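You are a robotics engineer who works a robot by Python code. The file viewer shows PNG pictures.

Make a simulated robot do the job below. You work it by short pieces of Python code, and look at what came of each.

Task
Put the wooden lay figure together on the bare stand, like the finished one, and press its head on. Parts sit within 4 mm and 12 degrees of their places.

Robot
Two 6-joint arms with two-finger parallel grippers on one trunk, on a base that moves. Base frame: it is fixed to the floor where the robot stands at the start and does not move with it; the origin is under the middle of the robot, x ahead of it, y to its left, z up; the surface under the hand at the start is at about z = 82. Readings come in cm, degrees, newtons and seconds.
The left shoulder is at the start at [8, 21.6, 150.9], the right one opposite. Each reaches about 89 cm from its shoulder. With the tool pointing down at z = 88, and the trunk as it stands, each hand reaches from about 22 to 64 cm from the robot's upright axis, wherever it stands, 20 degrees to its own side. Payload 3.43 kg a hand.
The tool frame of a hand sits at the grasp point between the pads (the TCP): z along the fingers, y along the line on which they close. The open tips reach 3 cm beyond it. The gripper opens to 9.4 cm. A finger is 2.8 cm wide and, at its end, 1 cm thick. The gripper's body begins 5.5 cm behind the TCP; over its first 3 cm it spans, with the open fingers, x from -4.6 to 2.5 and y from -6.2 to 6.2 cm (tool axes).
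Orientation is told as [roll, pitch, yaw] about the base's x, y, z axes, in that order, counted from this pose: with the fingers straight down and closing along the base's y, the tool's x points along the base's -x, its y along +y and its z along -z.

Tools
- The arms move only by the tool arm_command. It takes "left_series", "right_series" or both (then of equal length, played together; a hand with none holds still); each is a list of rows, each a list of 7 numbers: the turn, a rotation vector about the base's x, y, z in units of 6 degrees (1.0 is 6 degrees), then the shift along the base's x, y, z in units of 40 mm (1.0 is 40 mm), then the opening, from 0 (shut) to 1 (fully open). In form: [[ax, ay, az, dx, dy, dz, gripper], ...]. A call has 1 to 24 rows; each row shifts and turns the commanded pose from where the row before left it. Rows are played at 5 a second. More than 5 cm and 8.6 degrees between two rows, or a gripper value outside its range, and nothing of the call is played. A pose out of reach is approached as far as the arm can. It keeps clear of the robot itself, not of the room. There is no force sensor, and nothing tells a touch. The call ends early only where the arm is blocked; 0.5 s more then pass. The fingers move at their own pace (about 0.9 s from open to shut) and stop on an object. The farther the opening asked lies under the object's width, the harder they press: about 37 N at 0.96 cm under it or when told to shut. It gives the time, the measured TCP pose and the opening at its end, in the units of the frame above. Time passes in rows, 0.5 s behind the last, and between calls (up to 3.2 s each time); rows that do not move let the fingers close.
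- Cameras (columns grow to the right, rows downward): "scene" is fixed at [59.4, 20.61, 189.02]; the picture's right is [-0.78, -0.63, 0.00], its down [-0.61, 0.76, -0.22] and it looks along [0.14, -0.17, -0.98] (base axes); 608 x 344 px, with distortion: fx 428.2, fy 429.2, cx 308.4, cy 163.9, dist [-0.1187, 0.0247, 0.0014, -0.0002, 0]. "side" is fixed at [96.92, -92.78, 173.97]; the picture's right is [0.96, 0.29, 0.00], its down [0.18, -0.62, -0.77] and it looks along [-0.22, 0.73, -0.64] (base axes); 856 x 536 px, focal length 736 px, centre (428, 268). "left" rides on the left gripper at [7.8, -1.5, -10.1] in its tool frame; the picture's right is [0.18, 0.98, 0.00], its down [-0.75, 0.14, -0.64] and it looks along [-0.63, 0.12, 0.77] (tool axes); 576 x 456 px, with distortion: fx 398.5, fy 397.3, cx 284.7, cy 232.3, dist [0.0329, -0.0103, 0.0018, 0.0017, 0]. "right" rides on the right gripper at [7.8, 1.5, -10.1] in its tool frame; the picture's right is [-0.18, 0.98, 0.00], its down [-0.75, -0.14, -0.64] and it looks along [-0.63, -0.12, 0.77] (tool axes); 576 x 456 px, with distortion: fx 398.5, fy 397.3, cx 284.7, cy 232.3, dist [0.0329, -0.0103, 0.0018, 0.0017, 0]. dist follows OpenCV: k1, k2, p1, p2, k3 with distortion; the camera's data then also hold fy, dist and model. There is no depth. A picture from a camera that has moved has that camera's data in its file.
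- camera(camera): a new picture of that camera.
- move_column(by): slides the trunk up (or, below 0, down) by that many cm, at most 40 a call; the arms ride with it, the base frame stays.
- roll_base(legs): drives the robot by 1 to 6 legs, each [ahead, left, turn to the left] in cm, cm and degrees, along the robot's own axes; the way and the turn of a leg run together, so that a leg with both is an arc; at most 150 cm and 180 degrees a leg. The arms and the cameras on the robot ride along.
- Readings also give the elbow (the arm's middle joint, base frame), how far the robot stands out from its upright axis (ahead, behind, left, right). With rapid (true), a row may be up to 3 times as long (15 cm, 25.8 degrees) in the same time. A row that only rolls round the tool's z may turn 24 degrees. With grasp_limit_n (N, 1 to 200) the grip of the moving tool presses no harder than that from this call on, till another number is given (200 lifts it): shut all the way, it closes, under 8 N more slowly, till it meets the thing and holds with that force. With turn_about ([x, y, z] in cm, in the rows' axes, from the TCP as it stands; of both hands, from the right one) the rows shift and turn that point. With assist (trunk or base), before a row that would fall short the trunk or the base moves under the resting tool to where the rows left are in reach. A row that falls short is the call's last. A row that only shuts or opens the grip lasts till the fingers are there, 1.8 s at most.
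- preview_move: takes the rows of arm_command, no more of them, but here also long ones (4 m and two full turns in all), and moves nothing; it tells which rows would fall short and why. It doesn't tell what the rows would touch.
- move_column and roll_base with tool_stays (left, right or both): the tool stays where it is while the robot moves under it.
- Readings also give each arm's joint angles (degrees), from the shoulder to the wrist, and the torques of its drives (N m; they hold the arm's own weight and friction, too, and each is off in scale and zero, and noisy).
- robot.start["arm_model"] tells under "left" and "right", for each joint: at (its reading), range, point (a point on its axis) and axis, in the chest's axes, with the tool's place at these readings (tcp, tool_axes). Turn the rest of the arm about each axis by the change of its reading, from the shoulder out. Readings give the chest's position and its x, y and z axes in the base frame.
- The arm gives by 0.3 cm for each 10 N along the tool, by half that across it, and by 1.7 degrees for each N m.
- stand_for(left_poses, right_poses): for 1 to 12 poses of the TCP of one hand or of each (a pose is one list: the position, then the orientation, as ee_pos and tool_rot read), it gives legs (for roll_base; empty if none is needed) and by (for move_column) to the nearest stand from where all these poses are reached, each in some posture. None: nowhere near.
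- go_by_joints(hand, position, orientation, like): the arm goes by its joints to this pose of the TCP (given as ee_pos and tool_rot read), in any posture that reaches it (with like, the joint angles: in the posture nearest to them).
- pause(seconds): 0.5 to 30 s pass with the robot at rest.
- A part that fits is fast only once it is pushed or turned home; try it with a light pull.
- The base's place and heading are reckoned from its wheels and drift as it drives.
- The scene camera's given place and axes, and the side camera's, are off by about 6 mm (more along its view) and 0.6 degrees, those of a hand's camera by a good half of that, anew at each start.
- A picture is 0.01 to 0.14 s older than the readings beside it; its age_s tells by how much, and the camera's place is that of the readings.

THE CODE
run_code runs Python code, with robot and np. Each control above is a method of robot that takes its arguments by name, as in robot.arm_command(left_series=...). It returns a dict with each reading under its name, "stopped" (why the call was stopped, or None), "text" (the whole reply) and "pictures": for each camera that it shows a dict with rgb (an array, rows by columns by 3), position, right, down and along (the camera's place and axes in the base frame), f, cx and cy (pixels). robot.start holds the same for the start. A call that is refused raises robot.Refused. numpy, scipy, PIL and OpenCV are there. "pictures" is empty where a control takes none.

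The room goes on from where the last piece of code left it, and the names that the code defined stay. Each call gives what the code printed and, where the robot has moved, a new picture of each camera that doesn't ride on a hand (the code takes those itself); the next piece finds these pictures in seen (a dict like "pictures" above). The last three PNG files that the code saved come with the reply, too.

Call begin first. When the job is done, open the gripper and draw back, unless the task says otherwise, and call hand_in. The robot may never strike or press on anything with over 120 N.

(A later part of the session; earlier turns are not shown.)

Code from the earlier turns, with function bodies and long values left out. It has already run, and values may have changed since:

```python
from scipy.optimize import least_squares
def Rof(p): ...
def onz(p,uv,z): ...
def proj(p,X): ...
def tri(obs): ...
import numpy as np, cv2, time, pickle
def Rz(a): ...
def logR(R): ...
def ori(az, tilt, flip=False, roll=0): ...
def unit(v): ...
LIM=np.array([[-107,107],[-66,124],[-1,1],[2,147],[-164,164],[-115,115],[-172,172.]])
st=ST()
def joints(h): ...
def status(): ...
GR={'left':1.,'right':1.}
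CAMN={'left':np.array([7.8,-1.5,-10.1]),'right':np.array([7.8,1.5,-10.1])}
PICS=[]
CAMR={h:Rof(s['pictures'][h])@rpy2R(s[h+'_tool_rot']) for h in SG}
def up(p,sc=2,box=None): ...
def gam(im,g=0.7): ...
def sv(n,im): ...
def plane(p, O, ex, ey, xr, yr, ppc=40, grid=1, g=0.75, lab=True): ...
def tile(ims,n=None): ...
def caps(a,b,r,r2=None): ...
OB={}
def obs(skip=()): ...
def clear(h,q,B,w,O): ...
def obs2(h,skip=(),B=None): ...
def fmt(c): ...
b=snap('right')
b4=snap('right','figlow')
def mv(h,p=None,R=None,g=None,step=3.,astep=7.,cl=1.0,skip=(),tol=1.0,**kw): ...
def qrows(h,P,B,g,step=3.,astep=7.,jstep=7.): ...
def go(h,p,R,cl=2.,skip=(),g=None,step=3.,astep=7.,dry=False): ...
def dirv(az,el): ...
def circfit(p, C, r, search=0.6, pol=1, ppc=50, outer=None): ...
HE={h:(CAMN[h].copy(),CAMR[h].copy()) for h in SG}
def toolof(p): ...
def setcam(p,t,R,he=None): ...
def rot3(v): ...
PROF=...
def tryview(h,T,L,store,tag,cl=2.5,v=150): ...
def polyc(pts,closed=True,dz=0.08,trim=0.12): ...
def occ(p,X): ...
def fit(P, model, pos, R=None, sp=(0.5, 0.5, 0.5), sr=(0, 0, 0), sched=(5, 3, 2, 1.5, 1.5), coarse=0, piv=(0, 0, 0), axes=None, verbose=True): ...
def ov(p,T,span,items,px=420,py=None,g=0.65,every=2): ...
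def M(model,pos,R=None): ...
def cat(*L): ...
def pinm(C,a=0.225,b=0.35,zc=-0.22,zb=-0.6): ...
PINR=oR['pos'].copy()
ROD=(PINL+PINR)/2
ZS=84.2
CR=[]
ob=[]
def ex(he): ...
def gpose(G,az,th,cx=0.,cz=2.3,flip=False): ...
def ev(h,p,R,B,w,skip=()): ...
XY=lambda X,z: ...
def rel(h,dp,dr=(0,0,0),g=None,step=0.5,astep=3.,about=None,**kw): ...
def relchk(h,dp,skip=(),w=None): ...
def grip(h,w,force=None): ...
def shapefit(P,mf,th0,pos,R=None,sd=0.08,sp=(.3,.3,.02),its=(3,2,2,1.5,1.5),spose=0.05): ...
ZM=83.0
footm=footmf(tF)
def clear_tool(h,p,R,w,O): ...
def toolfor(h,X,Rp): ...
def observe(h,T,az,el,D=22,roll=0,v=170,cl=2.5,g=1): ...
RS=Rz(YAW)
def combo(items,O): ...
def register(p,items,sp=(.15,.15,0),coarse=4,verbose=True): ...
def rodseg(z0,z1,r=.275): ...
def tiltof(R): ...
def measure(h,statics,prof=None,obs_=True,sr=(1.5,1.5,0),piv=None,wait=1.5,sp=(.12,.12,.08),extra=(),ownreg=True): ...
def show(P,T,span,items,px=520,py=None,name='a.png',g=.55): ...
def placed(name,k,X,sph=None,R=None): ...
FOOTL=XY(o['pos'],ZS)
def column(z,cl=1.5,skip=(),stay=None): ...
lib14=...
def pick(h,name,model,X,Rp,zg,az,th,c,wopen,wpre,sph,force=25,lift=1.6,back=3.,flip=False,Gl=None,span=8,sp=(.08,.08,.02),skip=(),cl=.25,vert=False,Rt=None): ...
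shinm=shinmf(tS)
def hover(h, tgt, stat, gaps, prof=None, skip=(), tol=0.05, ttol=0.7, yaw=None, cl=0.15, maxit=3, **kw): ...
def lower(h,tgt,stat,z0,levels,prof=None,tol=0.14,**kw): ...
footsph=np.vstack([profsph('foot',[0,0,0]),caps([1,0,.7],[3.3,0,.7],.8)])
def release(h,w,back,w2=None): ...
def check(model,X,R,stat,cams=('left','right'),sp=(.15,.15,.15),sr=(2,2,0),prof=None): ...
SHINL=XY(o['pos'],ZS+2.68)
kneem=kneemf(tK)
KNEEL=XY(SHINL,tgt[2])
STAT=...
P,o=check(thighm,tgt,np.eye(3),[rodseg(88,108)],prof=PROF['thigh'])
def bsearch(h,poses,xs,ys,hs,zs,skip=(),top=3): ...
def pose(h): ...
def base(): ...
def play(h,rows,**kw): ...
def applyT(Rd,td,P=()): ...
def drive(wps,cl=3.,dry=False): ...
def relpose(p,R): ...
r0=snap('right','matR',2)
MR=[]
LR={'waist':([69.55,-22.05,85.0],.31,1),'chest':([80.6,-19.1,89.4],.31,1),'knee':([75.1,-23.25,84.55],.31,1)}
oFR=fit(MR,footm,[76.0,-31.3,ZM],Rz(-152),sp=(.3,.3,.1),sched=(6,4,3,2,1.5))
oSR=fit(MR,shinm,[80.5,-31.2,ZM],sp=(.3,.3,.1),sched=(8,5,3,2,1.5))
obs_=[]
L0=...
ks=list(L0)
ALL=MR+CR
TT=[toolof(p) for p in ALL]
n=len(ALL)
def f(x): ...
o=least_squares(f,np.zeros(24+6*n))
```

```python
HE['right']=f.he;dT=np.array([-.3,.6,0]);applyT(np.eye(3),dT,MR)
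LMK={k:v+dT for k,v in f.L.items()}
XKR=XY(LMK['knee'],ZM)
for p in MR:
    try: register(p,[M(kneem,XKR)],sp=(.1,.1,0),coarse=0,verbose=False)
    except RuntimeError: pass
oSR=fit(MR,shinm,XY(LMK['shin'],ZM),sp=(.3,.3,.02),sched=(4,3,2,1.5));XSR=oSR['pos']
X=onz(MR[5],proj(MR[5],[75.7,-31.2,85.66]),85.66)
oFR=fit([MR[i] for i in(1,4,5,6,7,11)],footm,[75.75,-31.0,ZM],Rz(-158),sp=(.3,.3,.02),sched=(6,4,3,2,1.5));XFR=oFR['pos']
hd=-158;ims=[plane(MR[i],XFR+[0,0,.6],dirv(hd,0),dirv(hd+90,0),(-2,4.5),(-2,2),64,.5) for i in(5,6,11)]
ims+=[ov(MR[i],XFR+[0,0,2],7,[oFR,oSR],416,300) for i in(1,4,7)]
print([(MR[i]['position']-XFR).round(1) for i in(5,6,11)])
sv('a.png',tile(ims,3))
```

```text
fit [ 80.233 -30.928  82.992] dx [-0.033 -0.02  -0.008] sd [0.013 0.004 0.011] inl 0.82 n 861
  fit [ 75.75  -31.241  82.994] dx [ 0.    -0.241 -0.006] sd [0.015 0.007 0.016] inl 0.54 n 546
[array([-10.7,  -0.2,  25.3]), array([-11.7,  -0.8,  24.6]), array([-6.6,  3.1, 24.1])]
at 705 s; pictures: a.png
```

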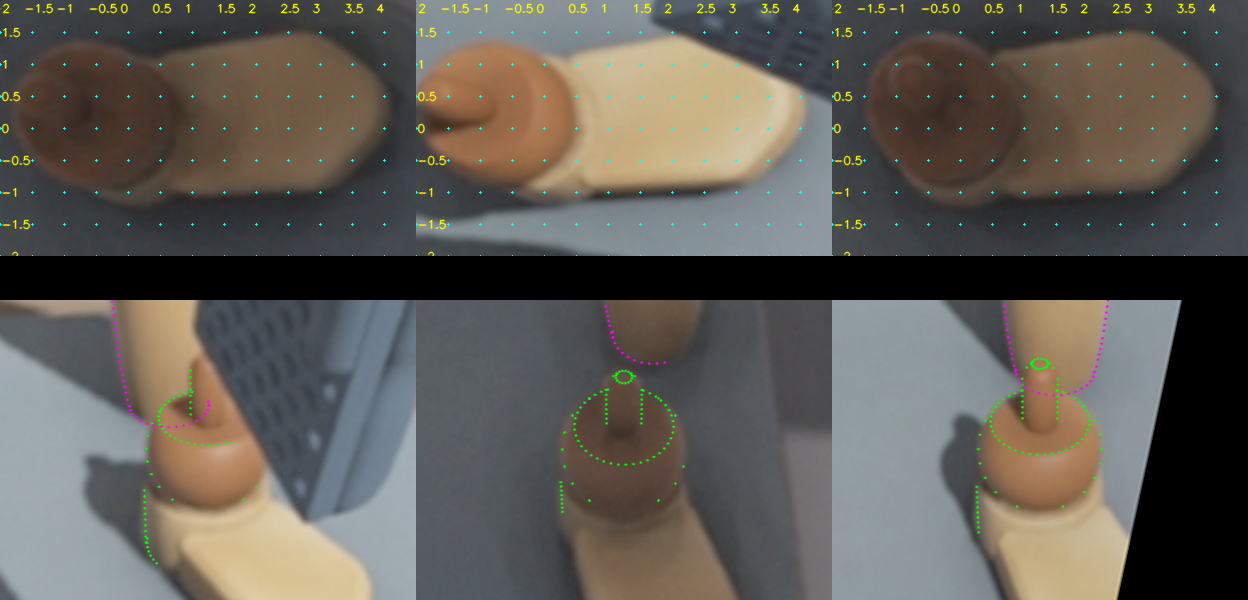

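```python
RFR=Rz(-153.3);XFR=XY(XFR,ZM);XSR=XY(XSR,ZM)
placed('footR','foot',XFR,footsph,RFR);placed('shinR','shin',XSR);placed('kneeR','knee',XKR)
XW=XY(LMK['waist'],ZM);XC=XY(LMK['chest'],ZM);OB['waist']=np.array([[XW[0],XW[1],84,1.9]])
OB['chest']=np.vstack([caps(XC+[0,d,1.5],XC+[0,d,4.4],2.2) for d in(-1.3,1.3)]+[caps(XC+[0,-5,4.3],XC+[0,5,4.3],1.2)])
for azr in (78,84,90):
    p,R=gpose(XFR+[0,0,2],-153.3+azr,18,-.7,2.6)
    L=sorted(clear_tool('right',p,R,3.4,obs(['footR'])))[:4];print(azr,[fmt(c) for c in L])
    for zc in (120,123,126):
        B=base();B[3]=zc;print('  ',zc,[ (ev('right',pp,RR,B,3.4,['footR']) or [None])[::2] for pp,RR in ((p,R),(p+[0,0,3],R))])
```

```text
78 ['0.2 fin+/shinR', '0.7 tip+/shinR', '1.0 tip+/table', '1.0 tip-/table']
   120 [(array([ 10.,  65.,   0.,  29., -18., -99., 102.]), '2.3 upper/fig'), (array([  10.,   65.,    0.,   35.,  -18., -104.,  101.]), '2.2 upper/fig')]
   123 [(array([ 10.,  68.,   0.,  18., -17., -90., 105.]), '0.9 upper/fig'), (array([ 10.,  65.,   0.,  29., -18., -99., 102.]), '1.2 upper/fig')]
   126 [[None], (array([ 10.,  68.,   0.,  18., -17., -90., 105.]), '1.0 upper/fig')]
84 ['0.4 fin+/shinR', '0.7 tip+/shinR', '1.0 tip+/table', '1.0 tip-/table']
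   120 [(array([  10.,   61.,    0.,   37.,  -18., -100.,   96.]), '3.6 upper/fig'), (array([  10.,   62.,    0.,   41.,  -18., -105.,   94.]), '3.3 upper/fig')]
   123 [(array([ 10.,  62.,   0.,  31., -18., -95.,  97.]), '1.9 upper/fig'), (array([  10.,   61.,    0.,   37.,  -18., -100.,   96.]), '2.0 upper/fig')]
   126 [(array([ 10.,  65.,   0.,  18., -18., -86., 100.]), '0.9 upper/fig'), (array([ 10.,  62.,   0.,  31., -18., -95.,  97.]), '1.1 upper/fig')]
90 ['0.7 fin+/shinR', '0.7 tip+/shinR', '1.0 tip+/table', '1.0 tip-/table']
   120 [(array([  10.,   59.,    0.,   42.,  -18., -101.,   89.]), '4.8 upper/fig'), (array([  10.,   60.,    0.,   46.,  -19., -105.,   88.]), '4.3 upper/fig')]
   123 [(array([ 10.,  58.,   0.,  38., -18., -97.,  91.]), '3.1 upper/fig'), (array([  10.,   59.,    0.,   42.,  -18., -101.,   89.]), '2.9 upper/fig')]
   126 [(array([ 10.,  59.,   0.,  31., -18., -91.,  93.]), '1.6 upper/fig'), (array([ 10.,  58.,   0.,  38., -18., -97.,  91.]), '1.8 upper/fig')]
at 705 s; pictures: none, as the robot has not moved
```

```python
p,R=gpose(XFR+[0,0,2],-153.3+86,18,-.7,2.6)
print(bsearch('right',[(p,R),(p+[0,0,3.5],R)],(-5,-3.5),range(-56,-42,2),(30,40,50,60),(118,120,122,124),top=5))
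pk,Rk=gpose(XKR+[0,0,.8],35,28,.87,2.58);p2,R2=gpose(XSR+[0,0,7.4],35,28,.87,2.58)
print(bsearch('right',[(p,R),(p+[0,0,3.5],R),(pk,Rk),(p2+[0,0,3.5],R2)],(-5,-3.5),range(-56,-42,2),(30,40,50,60),(118,120,122,124),top=3))
```

```text
[(np.float64(7.34), (-5, -56, 60, 120), np.float64(4.8), 10), (np.float64(7.25), (-5, -56, 60, 118), np.float64(5.5), 7), (np.float64(7.17), (-3.5, -48, 40, 118), np.float64(4.3), 10), (np.float64(7.16), (-5, -52, 50, 118), np.float64(4.4), 10), (np.float64(6.9), (-5, -54, 60, 124), np.float64(3.5), 12)]
[(np.float64(7.34), (-5, -56, 60, 120), np.float64(4.8), 10), (np.float64(7.17), (-3.5, -48, 40, 118), np.float64(4.3), 10), (np.float64(7.16), (-5, -52, 50, 118), np.float64(4.4), 10)]
at 705 s; pictures: none, as the robot has not moved
```

```python
azf=-153.3+87
p,R=gpose(XFR+[0,0,2],azf,18,-.7,2.6)
print(go('right',[72,-34,104],ori(-20,20),cl=3,g=.5))
column(120.5,cl=2.5)
status()
pick('right','footR',footm,XFR,RFR,2.0,azf,18,[-.7,0,2.6],3.3,2.8,footsph,span=7,cl=.3,lift=1.5,vert=True,back=4.0);
```

```text
(array([ 0.22,  0.14, -0.08]), array([ 0.299, -0.004, -0.298]))
Traceback (most recent call last):
  File "code77", line 5, in <module>
    column(120.5,cl=2.5)
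    ~~~~~~^^^^^^^^^^^^^^
  File "code49", line 19, in column
    if c[0]<cl: raise RuntimeError('column clearance %s'%(c,))
                ^^^^^^^^^^^^^^^^^^^^^^^^^^^^^^^^^^^^^^^^^^^^^^
RuntimeError: column clearance (np.float64(2.217183123369302), 'tip+', np.str_('footR'), 'right')
at 708 s; pictures: scene, side
```

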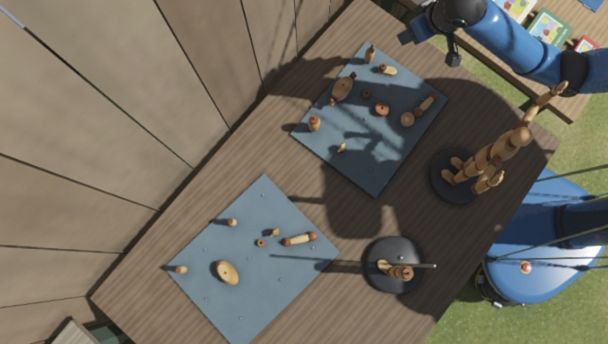

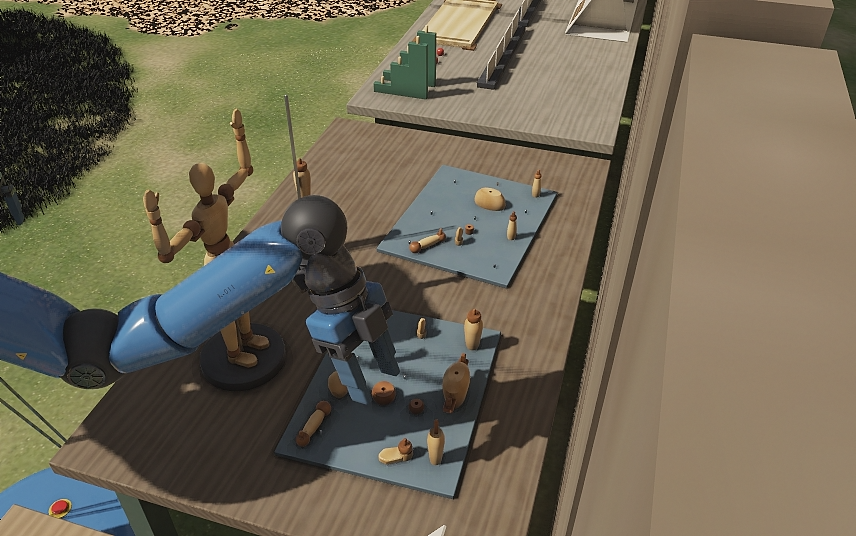

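```python
lib14=lib14.replace("vert=False,Rt=None)","vert=False,Rt=None,uvec=None)").replace("sk=[name]+list(skip)","sk=[name]+list(skip);u=u if uvec is None else np.array(uvec,float)");exec(lib14)
rel('right',[0,0,1.5],step=1)
column(120.5,cl=2.5)
pick('right','footR',footm,XFR,RFR,2.0,azf,18,[-.7,0,2.6],3.3,2.8,footsph,span=7,cl=.3,lift=1.5,back=4.2,uvec=RFR@[0.25,0,1]);
```

```text
grasp clearance 0.6 fin+/shinR
  L-c [1.198 0.981 3.877] inl 0.72 [ 0.06   0.038 -0.003]
  L-c [0.329 0.251 0.523] inl 0.73 [ 0.033  0.073 -0.005]
  L-c [-0.032 -0.011  0.083] inl 0.80 [ 0.018  0.023 -0.001]
  closed w 1.92 in tool [-0.775  0.019  2.692] tilt [0.376 0.003] inl 0.80
  lifted w 1.92 in tool [-0.78   0.021  2.687] tilt [ 0.392 -0.275] inl 0.82
at 728 s; pictures: scene, side, a.png
```

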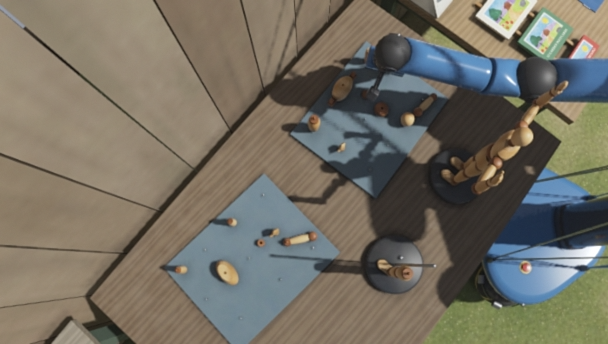

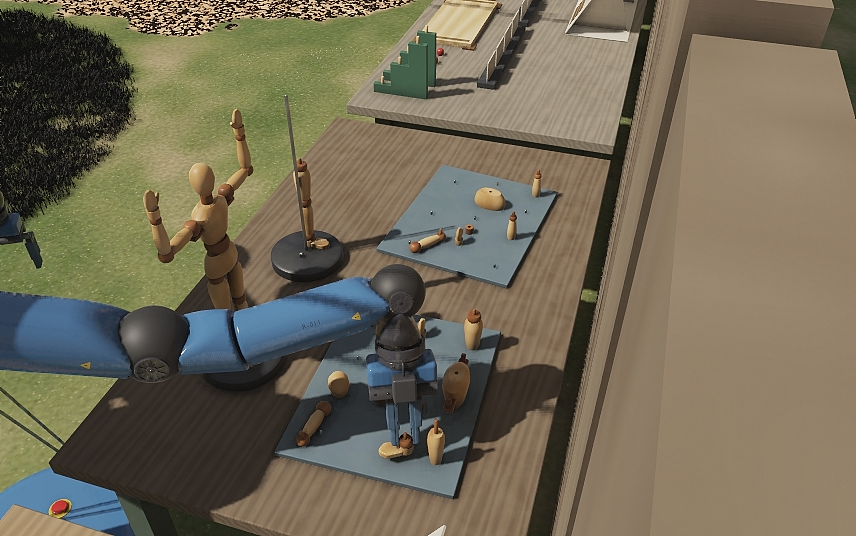

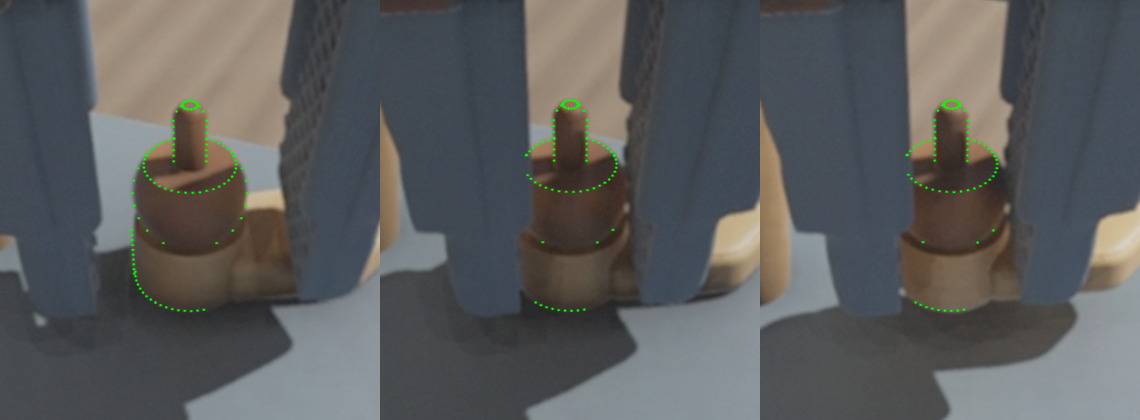

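```python
lib17=r'''
def localize(P,main,others=(),coarse=28,yawsd=1.0):
    # first the nearest landmarks (shift), then all (shift and turn)
    O=np.array(main[0]['pos'],float);obs_=[]
    for p in P:
        d=unit(O-p['position']);rt=unit(np.cross(d,[0,0,1.]));A=np.array([rt,np.cross(d,rt),d]).T
        o=fit(p,combo(main,O),O,sp=(2,2,0),axes=A,sched=(3,2,1.5),coarse=coarse,verbose=False);print('  coarse',o['x'][:2],'inl %.2f n %d'%(o['inl'],o['n']))
        if o['inl']>.35: obs_.append((p,proj(p,o['pos'])))
    if len(obs_)>1: X=tri(obs_)[0];print('  tri z err',X[2]-O[2]);X[2]=O[2]
    else: X=onz(*obs_[0],O[2])
    o=fit(P,combo(main,O),X,sp=(.5,.5,0),sched=(4,3,2,1.5),verbose=False);X=o['pos'];Rb=np.eye(3)
    if others:
        best=None
        for a in np.arange(-2.4,2.41,.3):
            try: t=fit(P,combo(list(others),O),X,Rz(a),sp=(0,0,0),sr=(0,0,.2),sched=(2,1.5),verbose=False)
            except RuntimeError: continue
            if best is None or t['inl']>best['inl']: best=t
        if best: print('  yaw',logR(best['R'])[2],'inl %.2f n %d'%(best['inl'],best['n']));Rb=best['R']
        o=fit(P,combo(list(main)+list(others),O),X,Rb,sp=(.2,.2,0),sr=(0,0,.3),sched=(2,1.5,1.5),verbose=False)
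    print('drift',o['pos']-O,'yaw',logR(o['R'])[2],'inl %.2f'%o['inl'],'sd',o['sd'][[0,1,5]])
    Rd=o['R'].T;applyT(Rd,O-Rd@o['pos'],P);return o
'''
exec(lib17)
print(relchk('right',RFR@[2.5,0,2]));rel('right',RFR@[2.5,0,2],step=.8)
column(150)
print(go('right',*relpose([22,-56,-47],ori(-60,18)),cl=3,step=2.5))
drive([(-4,-45,0),(-4,10,0),(-1,10,0)])
LV=[]
tryview('left',XY(ROD,90),[(-50,20,0,28),(-18,22,0,28)],LV,'loc',4)
LEGL=[M(shinm,SHINL),M(footm,FOOTL,RS),M(kneem,KNEEL),rodseg(84.5,100)]
show(LV,XY(ROD,90),16,LEGL,500);sv('b.png',gam(up(LV[1],1.5,(0,0,576,330)))[::-1,::-1])
```

```text
2.2 fin+/shinR
Traceback (most recent call last):
  File "code79", line 26, in <module>
    column(150)
    ~~~~~~^^^^^
  File "code49", line 19, in column
    if c[0]<cl: raise RuntimeError('column clearance %s'%(c,))
                ^^^^^^^^^^^^^^^^^^^^^^^^^^^^^^^^^^^^^^^^^^^^^^
RuntimeError: column clearance (np.float64(1.2122109850331242), 'elbow', np.str_('fig'), 'right')
at 729 s; pictures: scene, side
```

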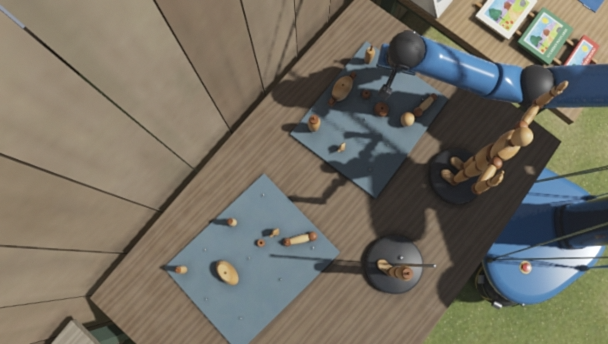

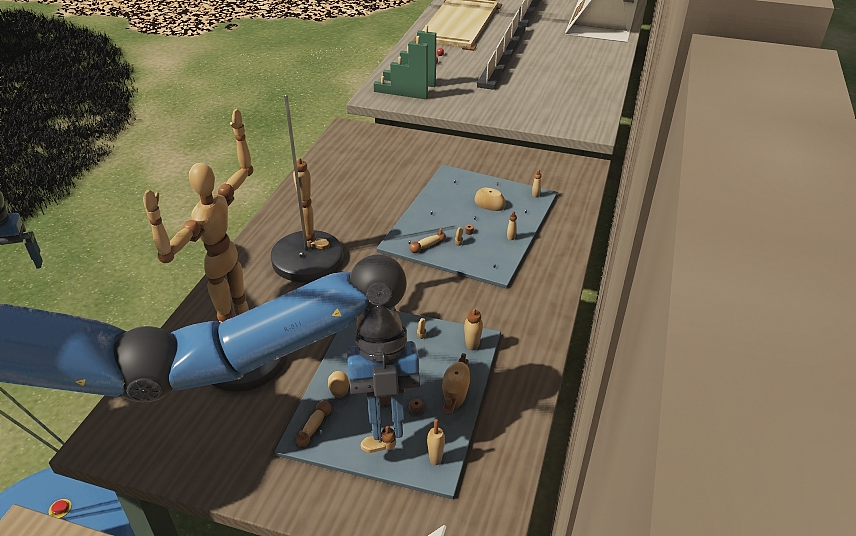

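```python
p,R=pose('right');print(mv('right',p+[-2,-11,1],R,cl=1.5,step=1.5))
column(150,cl=3)
print(go('right',*relpose([22,-56,-47],ori(-60,18)),cl=3,step=2.5))
drive([(-4,-45,0),(-4,10,0),(-1,10,0)])
LV=[]
tryview('left',XY(ROD,90),[(-50,20,0,28),(-18,22,0,28)],LV,'loc',4)
LEGL=[M(shinm,SHINL),M(footm,FOOTL,RS),M(kneem,KNEEL),rodseg(84.5,100)]
show(LV,XY(ROD,90),16,LEGL,440);sv('b.png',gam(up(LV[-1],1.2,(0,0,576,330)))[::-1,::-1])
```

```text
Traceback (most recent call last):
  File "code80", line 2, in <module>
    p,R=pose('right');print(mv('right',p+[-2,-11,1],R,cl=1.5,step=1.5))
                            ~~^^^^^^^^^^^^^^^^^^^^^^^^^^^^^^^^^^^^^^^^
  File "code15", line 9, in mv
    if res[0] is None: raise RuntimeError('path not feasible')
                       ^^^^^^^^^^^^^^^^^^^^^^^^^^^^^^^^^^^^^^^
RuntimeError: path not feasible
at 729 s; pictures: none, as the robot has not moved
```

```python
def swing(h,dq,cl=1.5,step=2.):
    B=base();q0=joints(h);q1=q0+np.array(dq,float);O=obs2(h);w=st.r[h+'_gripper_width']
    c=min(clear(h,q0+(q1-q0)*t,B,w,O) for t in np.linspace(0,1,int(np.abs(q1-q0).max())+2));print('swing',fmt(c))
    if c[0]<cl or (q1<LIM[:,0]-.3).any() or (q1>LIM[:,1]+.3).any(): raise RuntimeError('swing')
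    r=play(h,qrows(h,[q0,q1],B,GR[h],step,5))
    if r.get('stopped') or 'out of reach' in r['text']: raise RuntimeError('short')
swing('right',[10,0,0,0,0,0,0],step=1.5)
column(150,cl=3)
print(go('right',*relpose([22,-56,-47],ori(-60,18)),cl=3,step=2.5))
drive([(-4,-45,0),(-4,10,0),(-1,10,0)])
LV=[]
tryview('left',XY(ROD,90),[(-50,20,0,28),(-18,22,0,28)],LV,'loc',4)
LEGL=[M(shinm,SHINL),M(footm,FOOTL,RS),M(kneem,KNEEL),rodseg(84.5,100)]
show(LV,XY(ROD,90),16,LEGL,440);sv('b.png',gam(up(LV[-1],1.2,(0,0,576,330)))[::-1,::-1])
```

```text
swing 2.8 body/shinR
(array([ 0.105, -0.009, -0.1  ]), array([0.194, 0.248, 0.313]))
drive clearance (np.float64(4.903165188452313), 'base', 'legs')
base [ -2.86    9.41    1.203 149.69 ] []
at 768 s; pictures: scene, side, a.png, b.png
```

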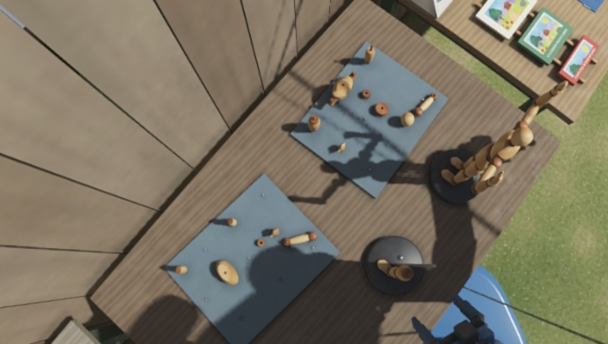

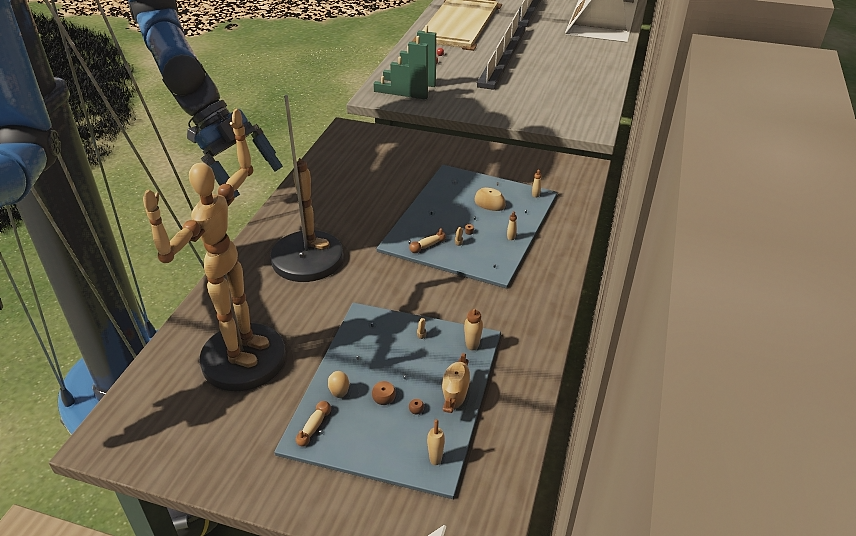

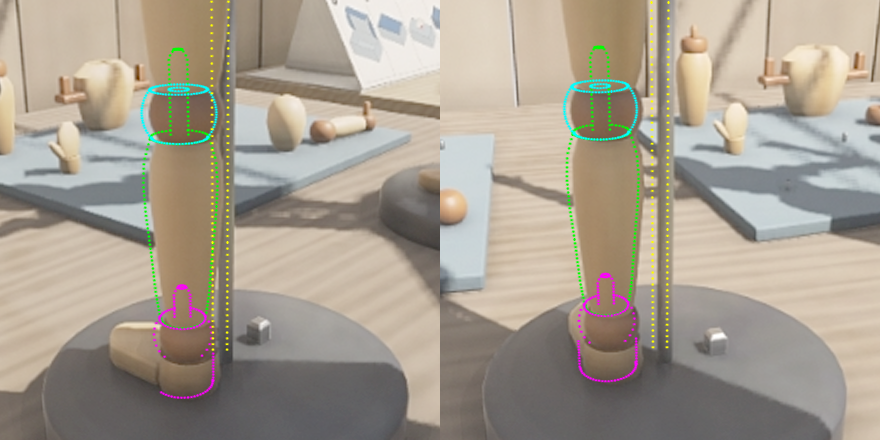

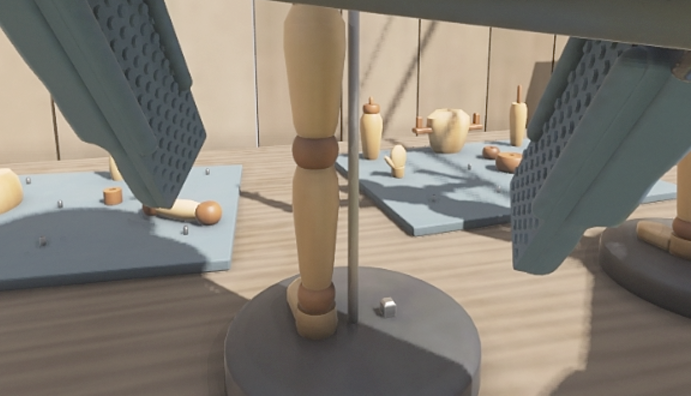

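```python
def matmf(t):
    a,b=t[0]/2,t[1]/2;sq=np.array([[a,b],[-a,b],[-a,-b],[a,-b]])
    def m(C):
        L=[polyc(np.c_[sq,np.zeros(4)],True,0.6,0.03)]
        for i in range(4):
            mid=(sq[i]+sq[(i+1)%4])/2
            if (C[:2]-mid)@mid>0: L.append(polyc(np.c_[sq[[i,(i+1)%4]],[-t[2]]*2],False,0.6,0.03))
        return cat(*L)
    return m
E0=[p for p in PICS if p['ep']==0 and 't' in p and p['cam']=='left' and p['tag'] in('cal','side','stand','shin','thigh')]
for p in E0: p['occl']=[]
oM=fit(E0,matmf([27.1,33.9,.8]),[70.8,27.4,ZM],Rz(-7.1),sp=(.5,.5,0),sr=(0,0,1),sched=(12,8,5,3,2))
tM,XM=shapefit(E0,matmf,[27.1,33.9,.8],oM['pos'],oM['R'],sd=[.3,.3,.1],sp=(.2,.2,.01),its=(5,3,2,1.5))
matm=matmf(tM);oM=fit(E0,matm,XM,oM['R'],sp=(.1,.1,0),sr=(0,0,.3),sched=(2,1.5,1.5));MATL=M(matm,oM['pos'],oM['R']);print(logR(oM['R']))
E1=[p for p in PICS if p['ep']==0 and 't' in p and p['cam']=='left' and p['tag'] in('stand','side','thigh','chk')]+[b,b4]
oM=fit(E1,matm,[70.3,-18.8,ZM],Rz(1.2),sp=(.5,.5,0),sr=(0,0,1),sched=(8,5,3,2,1.5));print(logR(oM['R']))
oM2=fit(MR+[r0],matm,oM['pos'],oM['R'],sp=(.5,.5,0),sr=(0,0,1),sched=(12,8,5,3,2,1.5));print(logR(oM2['R']))
o=localize(LV,LEGL[:1]+[M(pinm,PINR,RS),LEGL[1],rodseg(84.5,100)],[MATL,M(matm,oM['pos'],oM['R'])])
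show(LV,XY(ROD,88),40,LEGL+[MATL,M(matm,oM['pos'],oM['R'])],640,420)
```

```text
fit [70.365 27.543 83.   ] dx [-0.435  0.143 -0.184] sd [0.005 0.02  0.035] inl 0.24 n 2057
shape [27.423 34.036  0.706] pos [70.513 27.481 82.982] inl 0.59
  fit [70.516 27.478 82.982] dx [ 0.003 -0.003 -0.184] sd [0.005 0.02  0.032] inl 0.39 n 2059
[ 0.     0.    -7.468]
  fit [ 70.115 -18.862  83.   ] dx [-0.185 -0.062 -0.255] sd [0.014 0.019 0.071] inl 0.50 n 1401
[0.    0.    0.945]
  fit [ 70.376 -18.961  83.   ] dx [ 0.261 -0.099 -0.587] sd [0.011 0.008 0.049] inl 0.41 n 964
[0.    0.    0.359]
  coarse [0.221 0.009] inl 0.63 n 481
  coarse [0.189 0.08 ] inl 0.75 n 486
  tri z err -0.020194326342334534
  yaw -0.4421133149733721 inl 0.49 n 717
drift [-0.175 -0.139  0.   ] yaw -0.4947236394205176 inl 0.60 sd [0.009 0.006 0.047]
at 768 s; pictures: a.png
```

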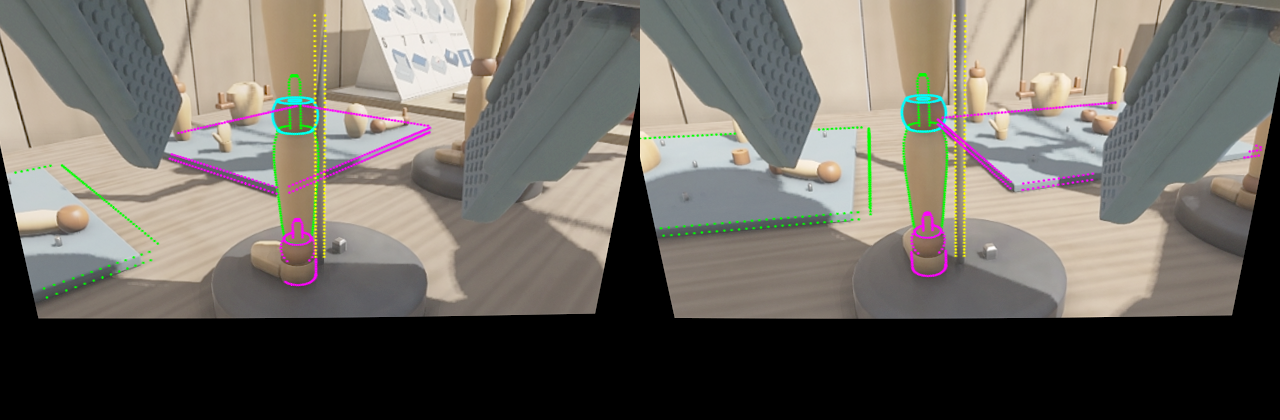

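```python
oMR=oM
oM=fit(E0,matmf([27.1,33.9,.8]),[70.6,29.1,ZM],Rz(-7.3),sp=(.5,.5,0),sr=(0,0,1),sched=(12,8,5,3,2))
tM,XM=shapefit(E0,matmf,[27.2,33.9,.75],oM['pos'],oM['R'],sd=[.3,.3,.1],sp=(.2,.2,.01),its=(5,3,2,1.5))
matm=matmf(tM);oM=fit(E0,matm,XM,oM['R'],sp=(.1,.1,0),sr=(0,0,.3),sched=(2,1.5,1.5));MATL=M(matm,oM['pos'],oM['R']);print(logR(oM['R']))
oMR=fit(E1,matm,oMR['pos'],oMR['R'],sp=(.5,.5,0),sr=(0,0,1),sched=(5,3,2,1.5));print(logR(oMR['R']));MATR=M(matm,oMR['pos'],oMR['R'])
oM2=fit(MR+[r0],matm,oM2['pos'],oM2['R'],sp=(.5,.5,0),sr=(0,0,1),sched=(5,3,2,1.5));print(logR(oM2['R']))
Rd=oMR['R']@oM2['R'].T;td=oMR['pos']-Rd@oM2['pos'];tw=lambda X: Rd@np.array(X)+td
for p in MR:
    p['position']=tw(p['position']);p['right'],p['down'],p['along']=Rof(p)@Rd.T;p['tools']=[(h,tw(t),Rd@R,w) for h,t,R,w in p['tools']]
XSR,XKR,XW,XC=[tw(x) for x in(XSR,XKR,XW,XC)];print(XSR,XKR,XW,XC)
for k in('shinR','kneeR','waist','chest'): OB[k][:,:3]=OB[k][:,:3]@Rd.T+td
o=localize(LV,LEGL[:1]+[M(pinm,PINR,RS),LEGL[1],rodseg(84.5,100)],[MATL,MATR],coarse=6)
show(LV,XY(ROD,88),40,LEGL+[MATL,MATR],640,330)
```

```text
fit [70.56  29.097 83.   ] dx [-0.04  -0.003  0.051] sd [0.004 0.006 0.028] inl 0.42 n 2047
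shape [27.442 33.925  0.709] pos [70.734 29.065 82.976] inl 0.84
  fit [70.697 29.079 82.976] dx [-0.036  0.013 -0.045] sd [0.004 0.006 0.025] inl 0.55 n 2043
[ 0.     0.    -7.294]
  fit [ 70.115 -18.807  83.   ] dx [-0.001  0.056  0.048] sd [0.014 0.019 0.071] inl 0.50 n 1402
[0.    0.    0.994]
  fit [ 70.378 -19.021  83.   ] dx [ 0.001 -0.059  0.023] sd [0.011 0.007 0.048] inl 0.44 n 969
[0.    0.    0.381]
[ 80.097 -30.608  83.   ] [ 74.673 -22.391  83.   ] [ 68.968 -21.421  83.   ] [ 79.878 -18.585  83.   ]
  coarse [-0.009  0.002] inl 0.65 n 481
  coarse [0.004 0.013] inl 0.73 n 496
  tri z err -0.01930160101599654
  yaw 0.04251899818076935 inl 0.62 n 700
drift [-0.001  0.001  0.   ] yaw 0.020978119631136237 inl 0.66 sd [0.009 0.006 0.035]
at 768 s; pictures: a.png
```

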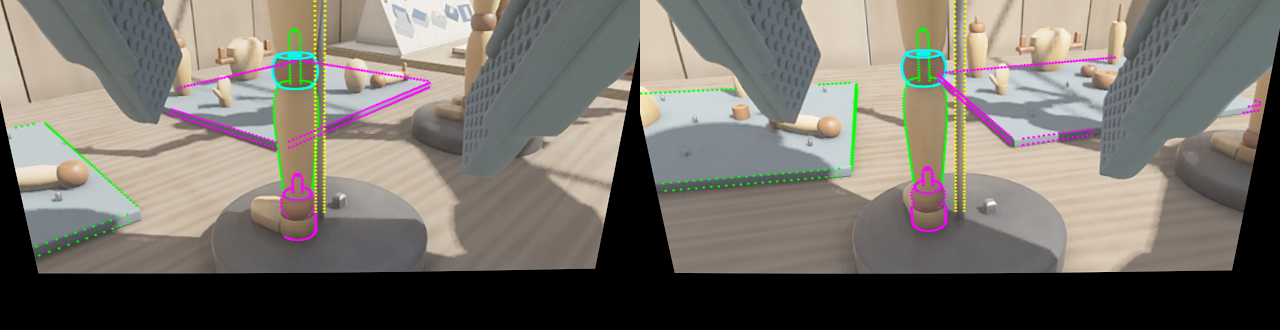

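```python
tgt=XY(PINR,ZS);p,R=toolfor('right',tgt+[0,0,1.8],RS)
for zc in (150,146,142,138):
    B=base();B[3]=zc;print(zc,ev('right',p,R,B,2),(ev('right',p+[-3,-1.5,1],R,B,2) or [0,0,0])[1:])
print(go('right',[26,-12,103],ori(40,20),cl=3,step=2.5))
column(142)
print(go('right',p+[-4,-1.2,0.8],R,cl=2.5,step=2,astep=5))
print(observe('left',XY(PINR,86),-28,15,23))
print(mv('right',p+[0,-0.4,0],R,cl=0.4,step=.8))
STAT=[M(pinm,PINR,RS),rodseg(84.4,92),M(footm,FOOTL,RS)]
P,o=hover('right',tgt,STAT,[1.2],PROF['foot'],sr=(.5,.5,0))
show(P,tgt+[0,0,2],7,[o]+STAT,500,500)
```

```text
150 (array([-14.,   3.,   0.,  86.,  17., -82., -72.]), '0.7 held/rod', '1.7 fore/fig') ('0.7 wrist/fig', '1.4 fore/fig')
146 (array([-14.,   3.,   0.,  94.,  17., -89., -70.]), '0.7 held/rod', '1.7 fore/fig') ('0.7 wrist/fig', '1.4 fore/fig')
142 (array([-14.,   3.,   0., 100.,  17., -96., -68.]), '0.7 held/rod', '1.7 fore/fig') ('0.7 wrist/fig', '1.4 fore/fig')
138 (array([ -14.,    4.,    0.,  106.,   18., -103.,  -66.]), '0.7 held/rod', '1.7 fore/fig') ('0.7 wrist/fig', '1.4 fore/fig')
Traceback (most recent call last):
  File "code84", line 5, in <module>
    print(go('right',[26,-12,103],ori(40,20),cl=3,step=2.5))
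          ~~^^^^^^^^^^^^^^^^^^^^^^^^^^^^^^^^^^^^^^^^^^^^^^^
RuntimeError: goal clearance -1.2 arm/column
at 768 s; pictures: none, as the robot has not moved
```

```python
column(146)
print(go('right',p+[-7,-0.8,0.6],R,cl=2.2,step=2,astep=5))
print(observe('left',XY(PINR,86),-30,15,24))
print(mv('right',p+[0,-0.4,0],R,cl=0.4,step=.8))
STAT=[M(pinm,PINR,RS),rodseg(84.4,92),M(footm,FOOTL,RS)]
P,o=hover('right',tgt,STAT,[1.2],PROF['foot'],sr=(.5,.5,0))
show(P,tgt+[0,0,2],7,[o]+STAT,500,500)
```

```text
(array([ 0.109, -0.136,  0.001]), array([ 0.129,  0.143, -0.269]))
Traceback (most recent call last):
  File "code85", line 4, in <module>
    print(observe('left',XY(PINR,86),-30,15,24))
          ~~~~~~~^^^^^^^^^^^^^^^^^^^^^^^^^^^^^^
RuntimeError: goal clearance -0.2 tip-/otherarm
at 779 s; pictures: scene, side
```

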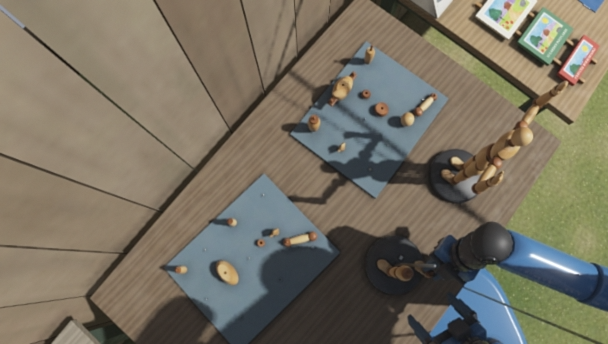

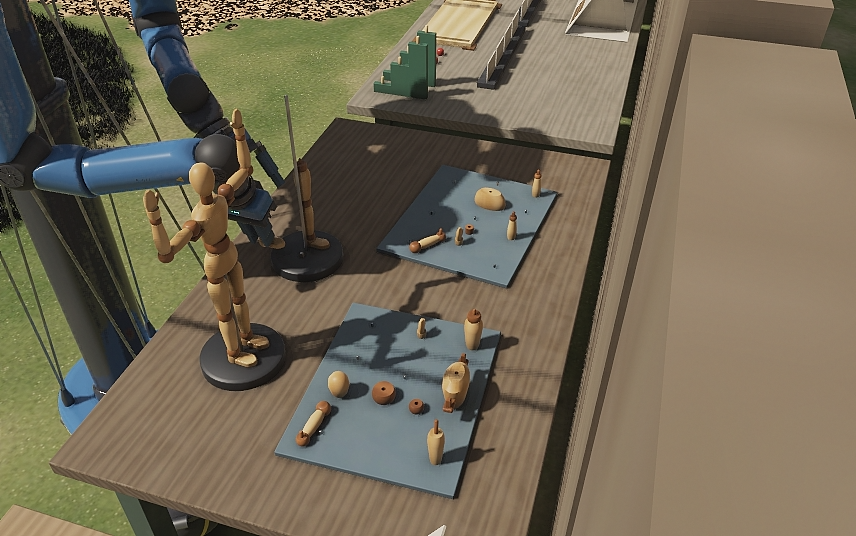

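```python
print(mv('right',p+[0,-0.4,0],R,cl=0.4,step=.8))
print(observe('left',XY(PINR,86),-28,15,23,cl=2))
STAT=[M(pinm,PINR,RS),rodseg(84.4,92),M(footm,FOOTL,RS)]
P,o=hover('right',tgt,STAT,[1.2],PROF['foot'],sr=(.5,.5,0))
show(P,tgt+[0,0,2],7,[o]+STAT,500,500)
```

```text
(array([ 0.234,  0.123, -0.129]), array([-0.282, -0.024,  0.368]))
(array([0.151, 0.021, 0.018]), array([-0.368,  0.05 , -0.107]))
  reg right [-0.052 -0.024  0.   ] sd [0.016 0.033 0.   ] inl 0.36 n 58
  reg left [-0.03  -0.081  0.   ] sd [0.008 0.01  0.   ] inl 0.64 n 231
  fit [43.     5.408 85.922] dx [-0.023 -0.088  0.06  -0.098  0.073] sd [0.011 0.014 0.012 0.378 0.408] inl 0.69 n 177
offset [ 0.221 -0.461  1.722] tilt [-0.395 -0.013] yaw err 0.0
  reg right [-0.045  0.029  0.   ] sd [0.016 0.027 0.   ] inl 0.39 n 70
  reg left [-0.028 -0.087  0.   ] sd [0.008 0.01  0.   ] inl 0.70 n 211
  fit [42.794  5.915 85.42 ] dx [-0.007 -0.018  0.009 -0.121  0.058] sd [0.012 0.014 0.012 0.374 0.416] inl 0.62 n 177
offset [0.015 0.047 1.22 ] tilt [-0.496  0.022] yaw err 0.0
at 786 s; pictures: scene, side, a.png
```

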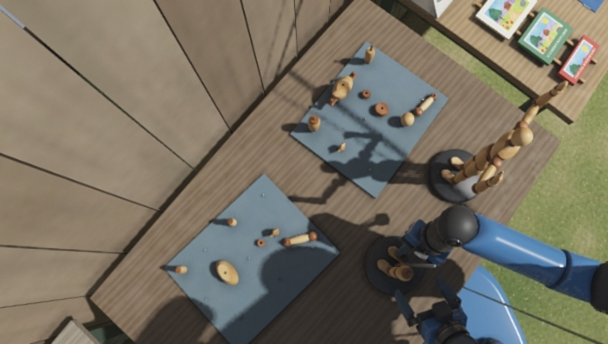

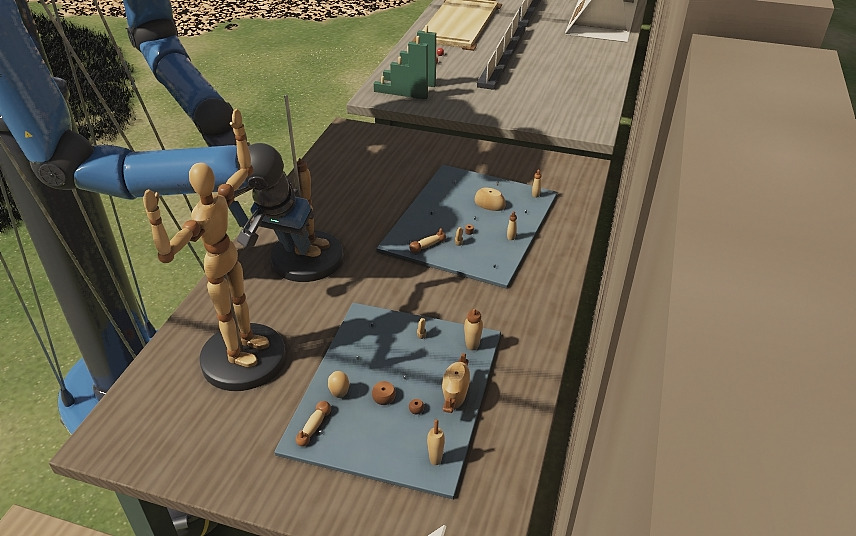

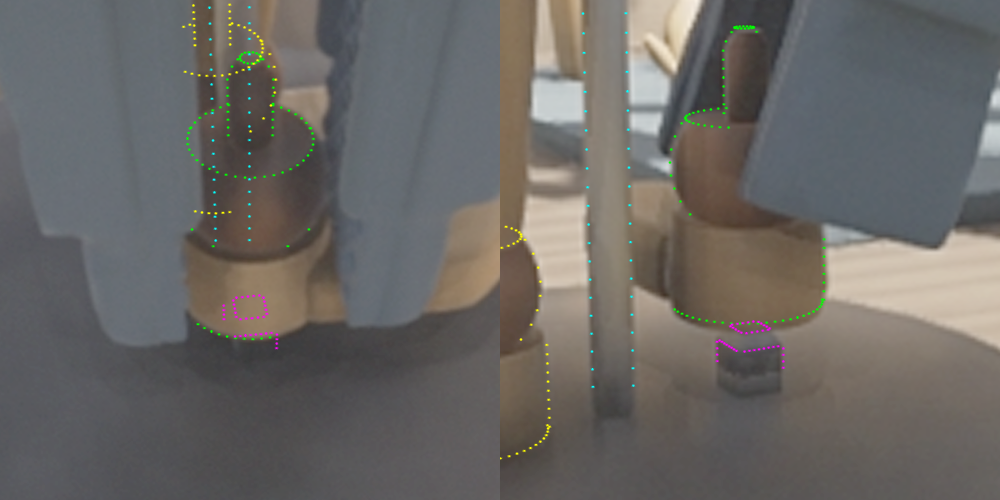

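```python
P,o,ok=lower('right',tgt,STAT[1:],o['pos'][2]-tgt[2],[0.55,-0.08],PROF['foot'],sr=(.5,.5,0),ownreg=False)
ims=[ov(p,tgt+[0,0,2],7,[o],400,400,.55) for p in P[1:]]
if ok:
    release('right',3.0,[[0,-0.5,2.3]])
    print(relchk('right',np.array([-7,-.6,0.3])));grip('right',5.0)
    P,o=check(footm,tgt,RS,[rodseg(84.4,95),M(footm,FOOTL,RS)],prof=PROF['foot'])
    ims+=[ov(p,tgt+[0,0,2],8,[o],400,400,.55) for p in P]
sv('a.png',tile(ims))
```

```text
reg left [-0.032 -0.078  0.   ] sd [0.008 0.013 0.   ] inl 0.63 n 187
  fit [42.677  5.907 84.989] dx [ 0.003 -0.01   0.004  0.034 -0.049] sd [0.011 0.014 0.014 0.382 0.419] inl 0.55 n 171
level 0.55 offset [-0.101  0.039  0.789] tilt [-0.312 -0.335] slip [ 0.007 -0.005 -0.006]
JAM?
at 789 s; pictures: scene, side, a.png
```

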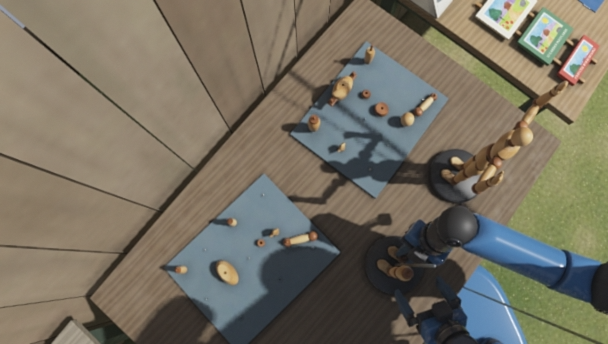

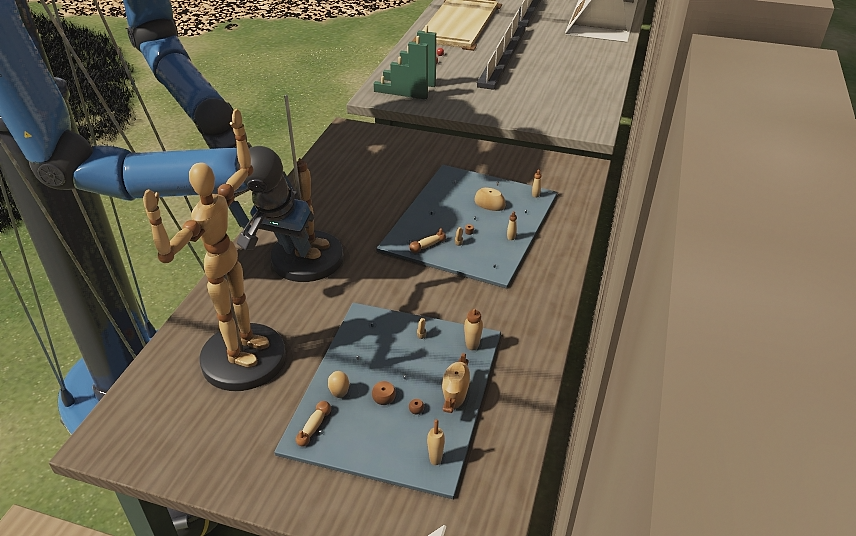

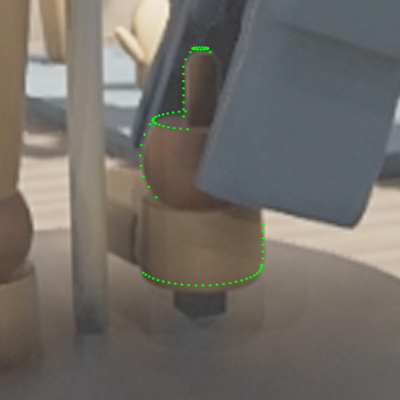

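```python
rel('right',[0,0,1.75],step=.4)
STAT=[M(pinm,PINR,RS),rodseg(84.4,86.5)]
P,o=measure('right',STAT,PROF['foot'],sr=(.5,.5,0));print(o['pos']-tgt,tiltof(o['R']))
show(P,tgt+[0,0,2],5.5,[o]+STAT,600,660,g=.45)
```

```text
reg right [-0.039 -0.086  0.   ] sd [0.017 0.016 0.   ] inl 0.83 n 30
  reg left [-0.029 -0.098  0.   ] sd [0.015 0.015 0.   ] inl 0.93 n 60
  fit [42.697  5.828 86.543] dx [ 0.008  0.003  0.004  0.018 -0.131] sd [0.012 0.018 0.013 0.409 0.418] inl 0.56 n 177
[-0.082 -0.04   2.343] [-0.458 -0.138]
at 792 s; pictures: scene, side, a.png
```

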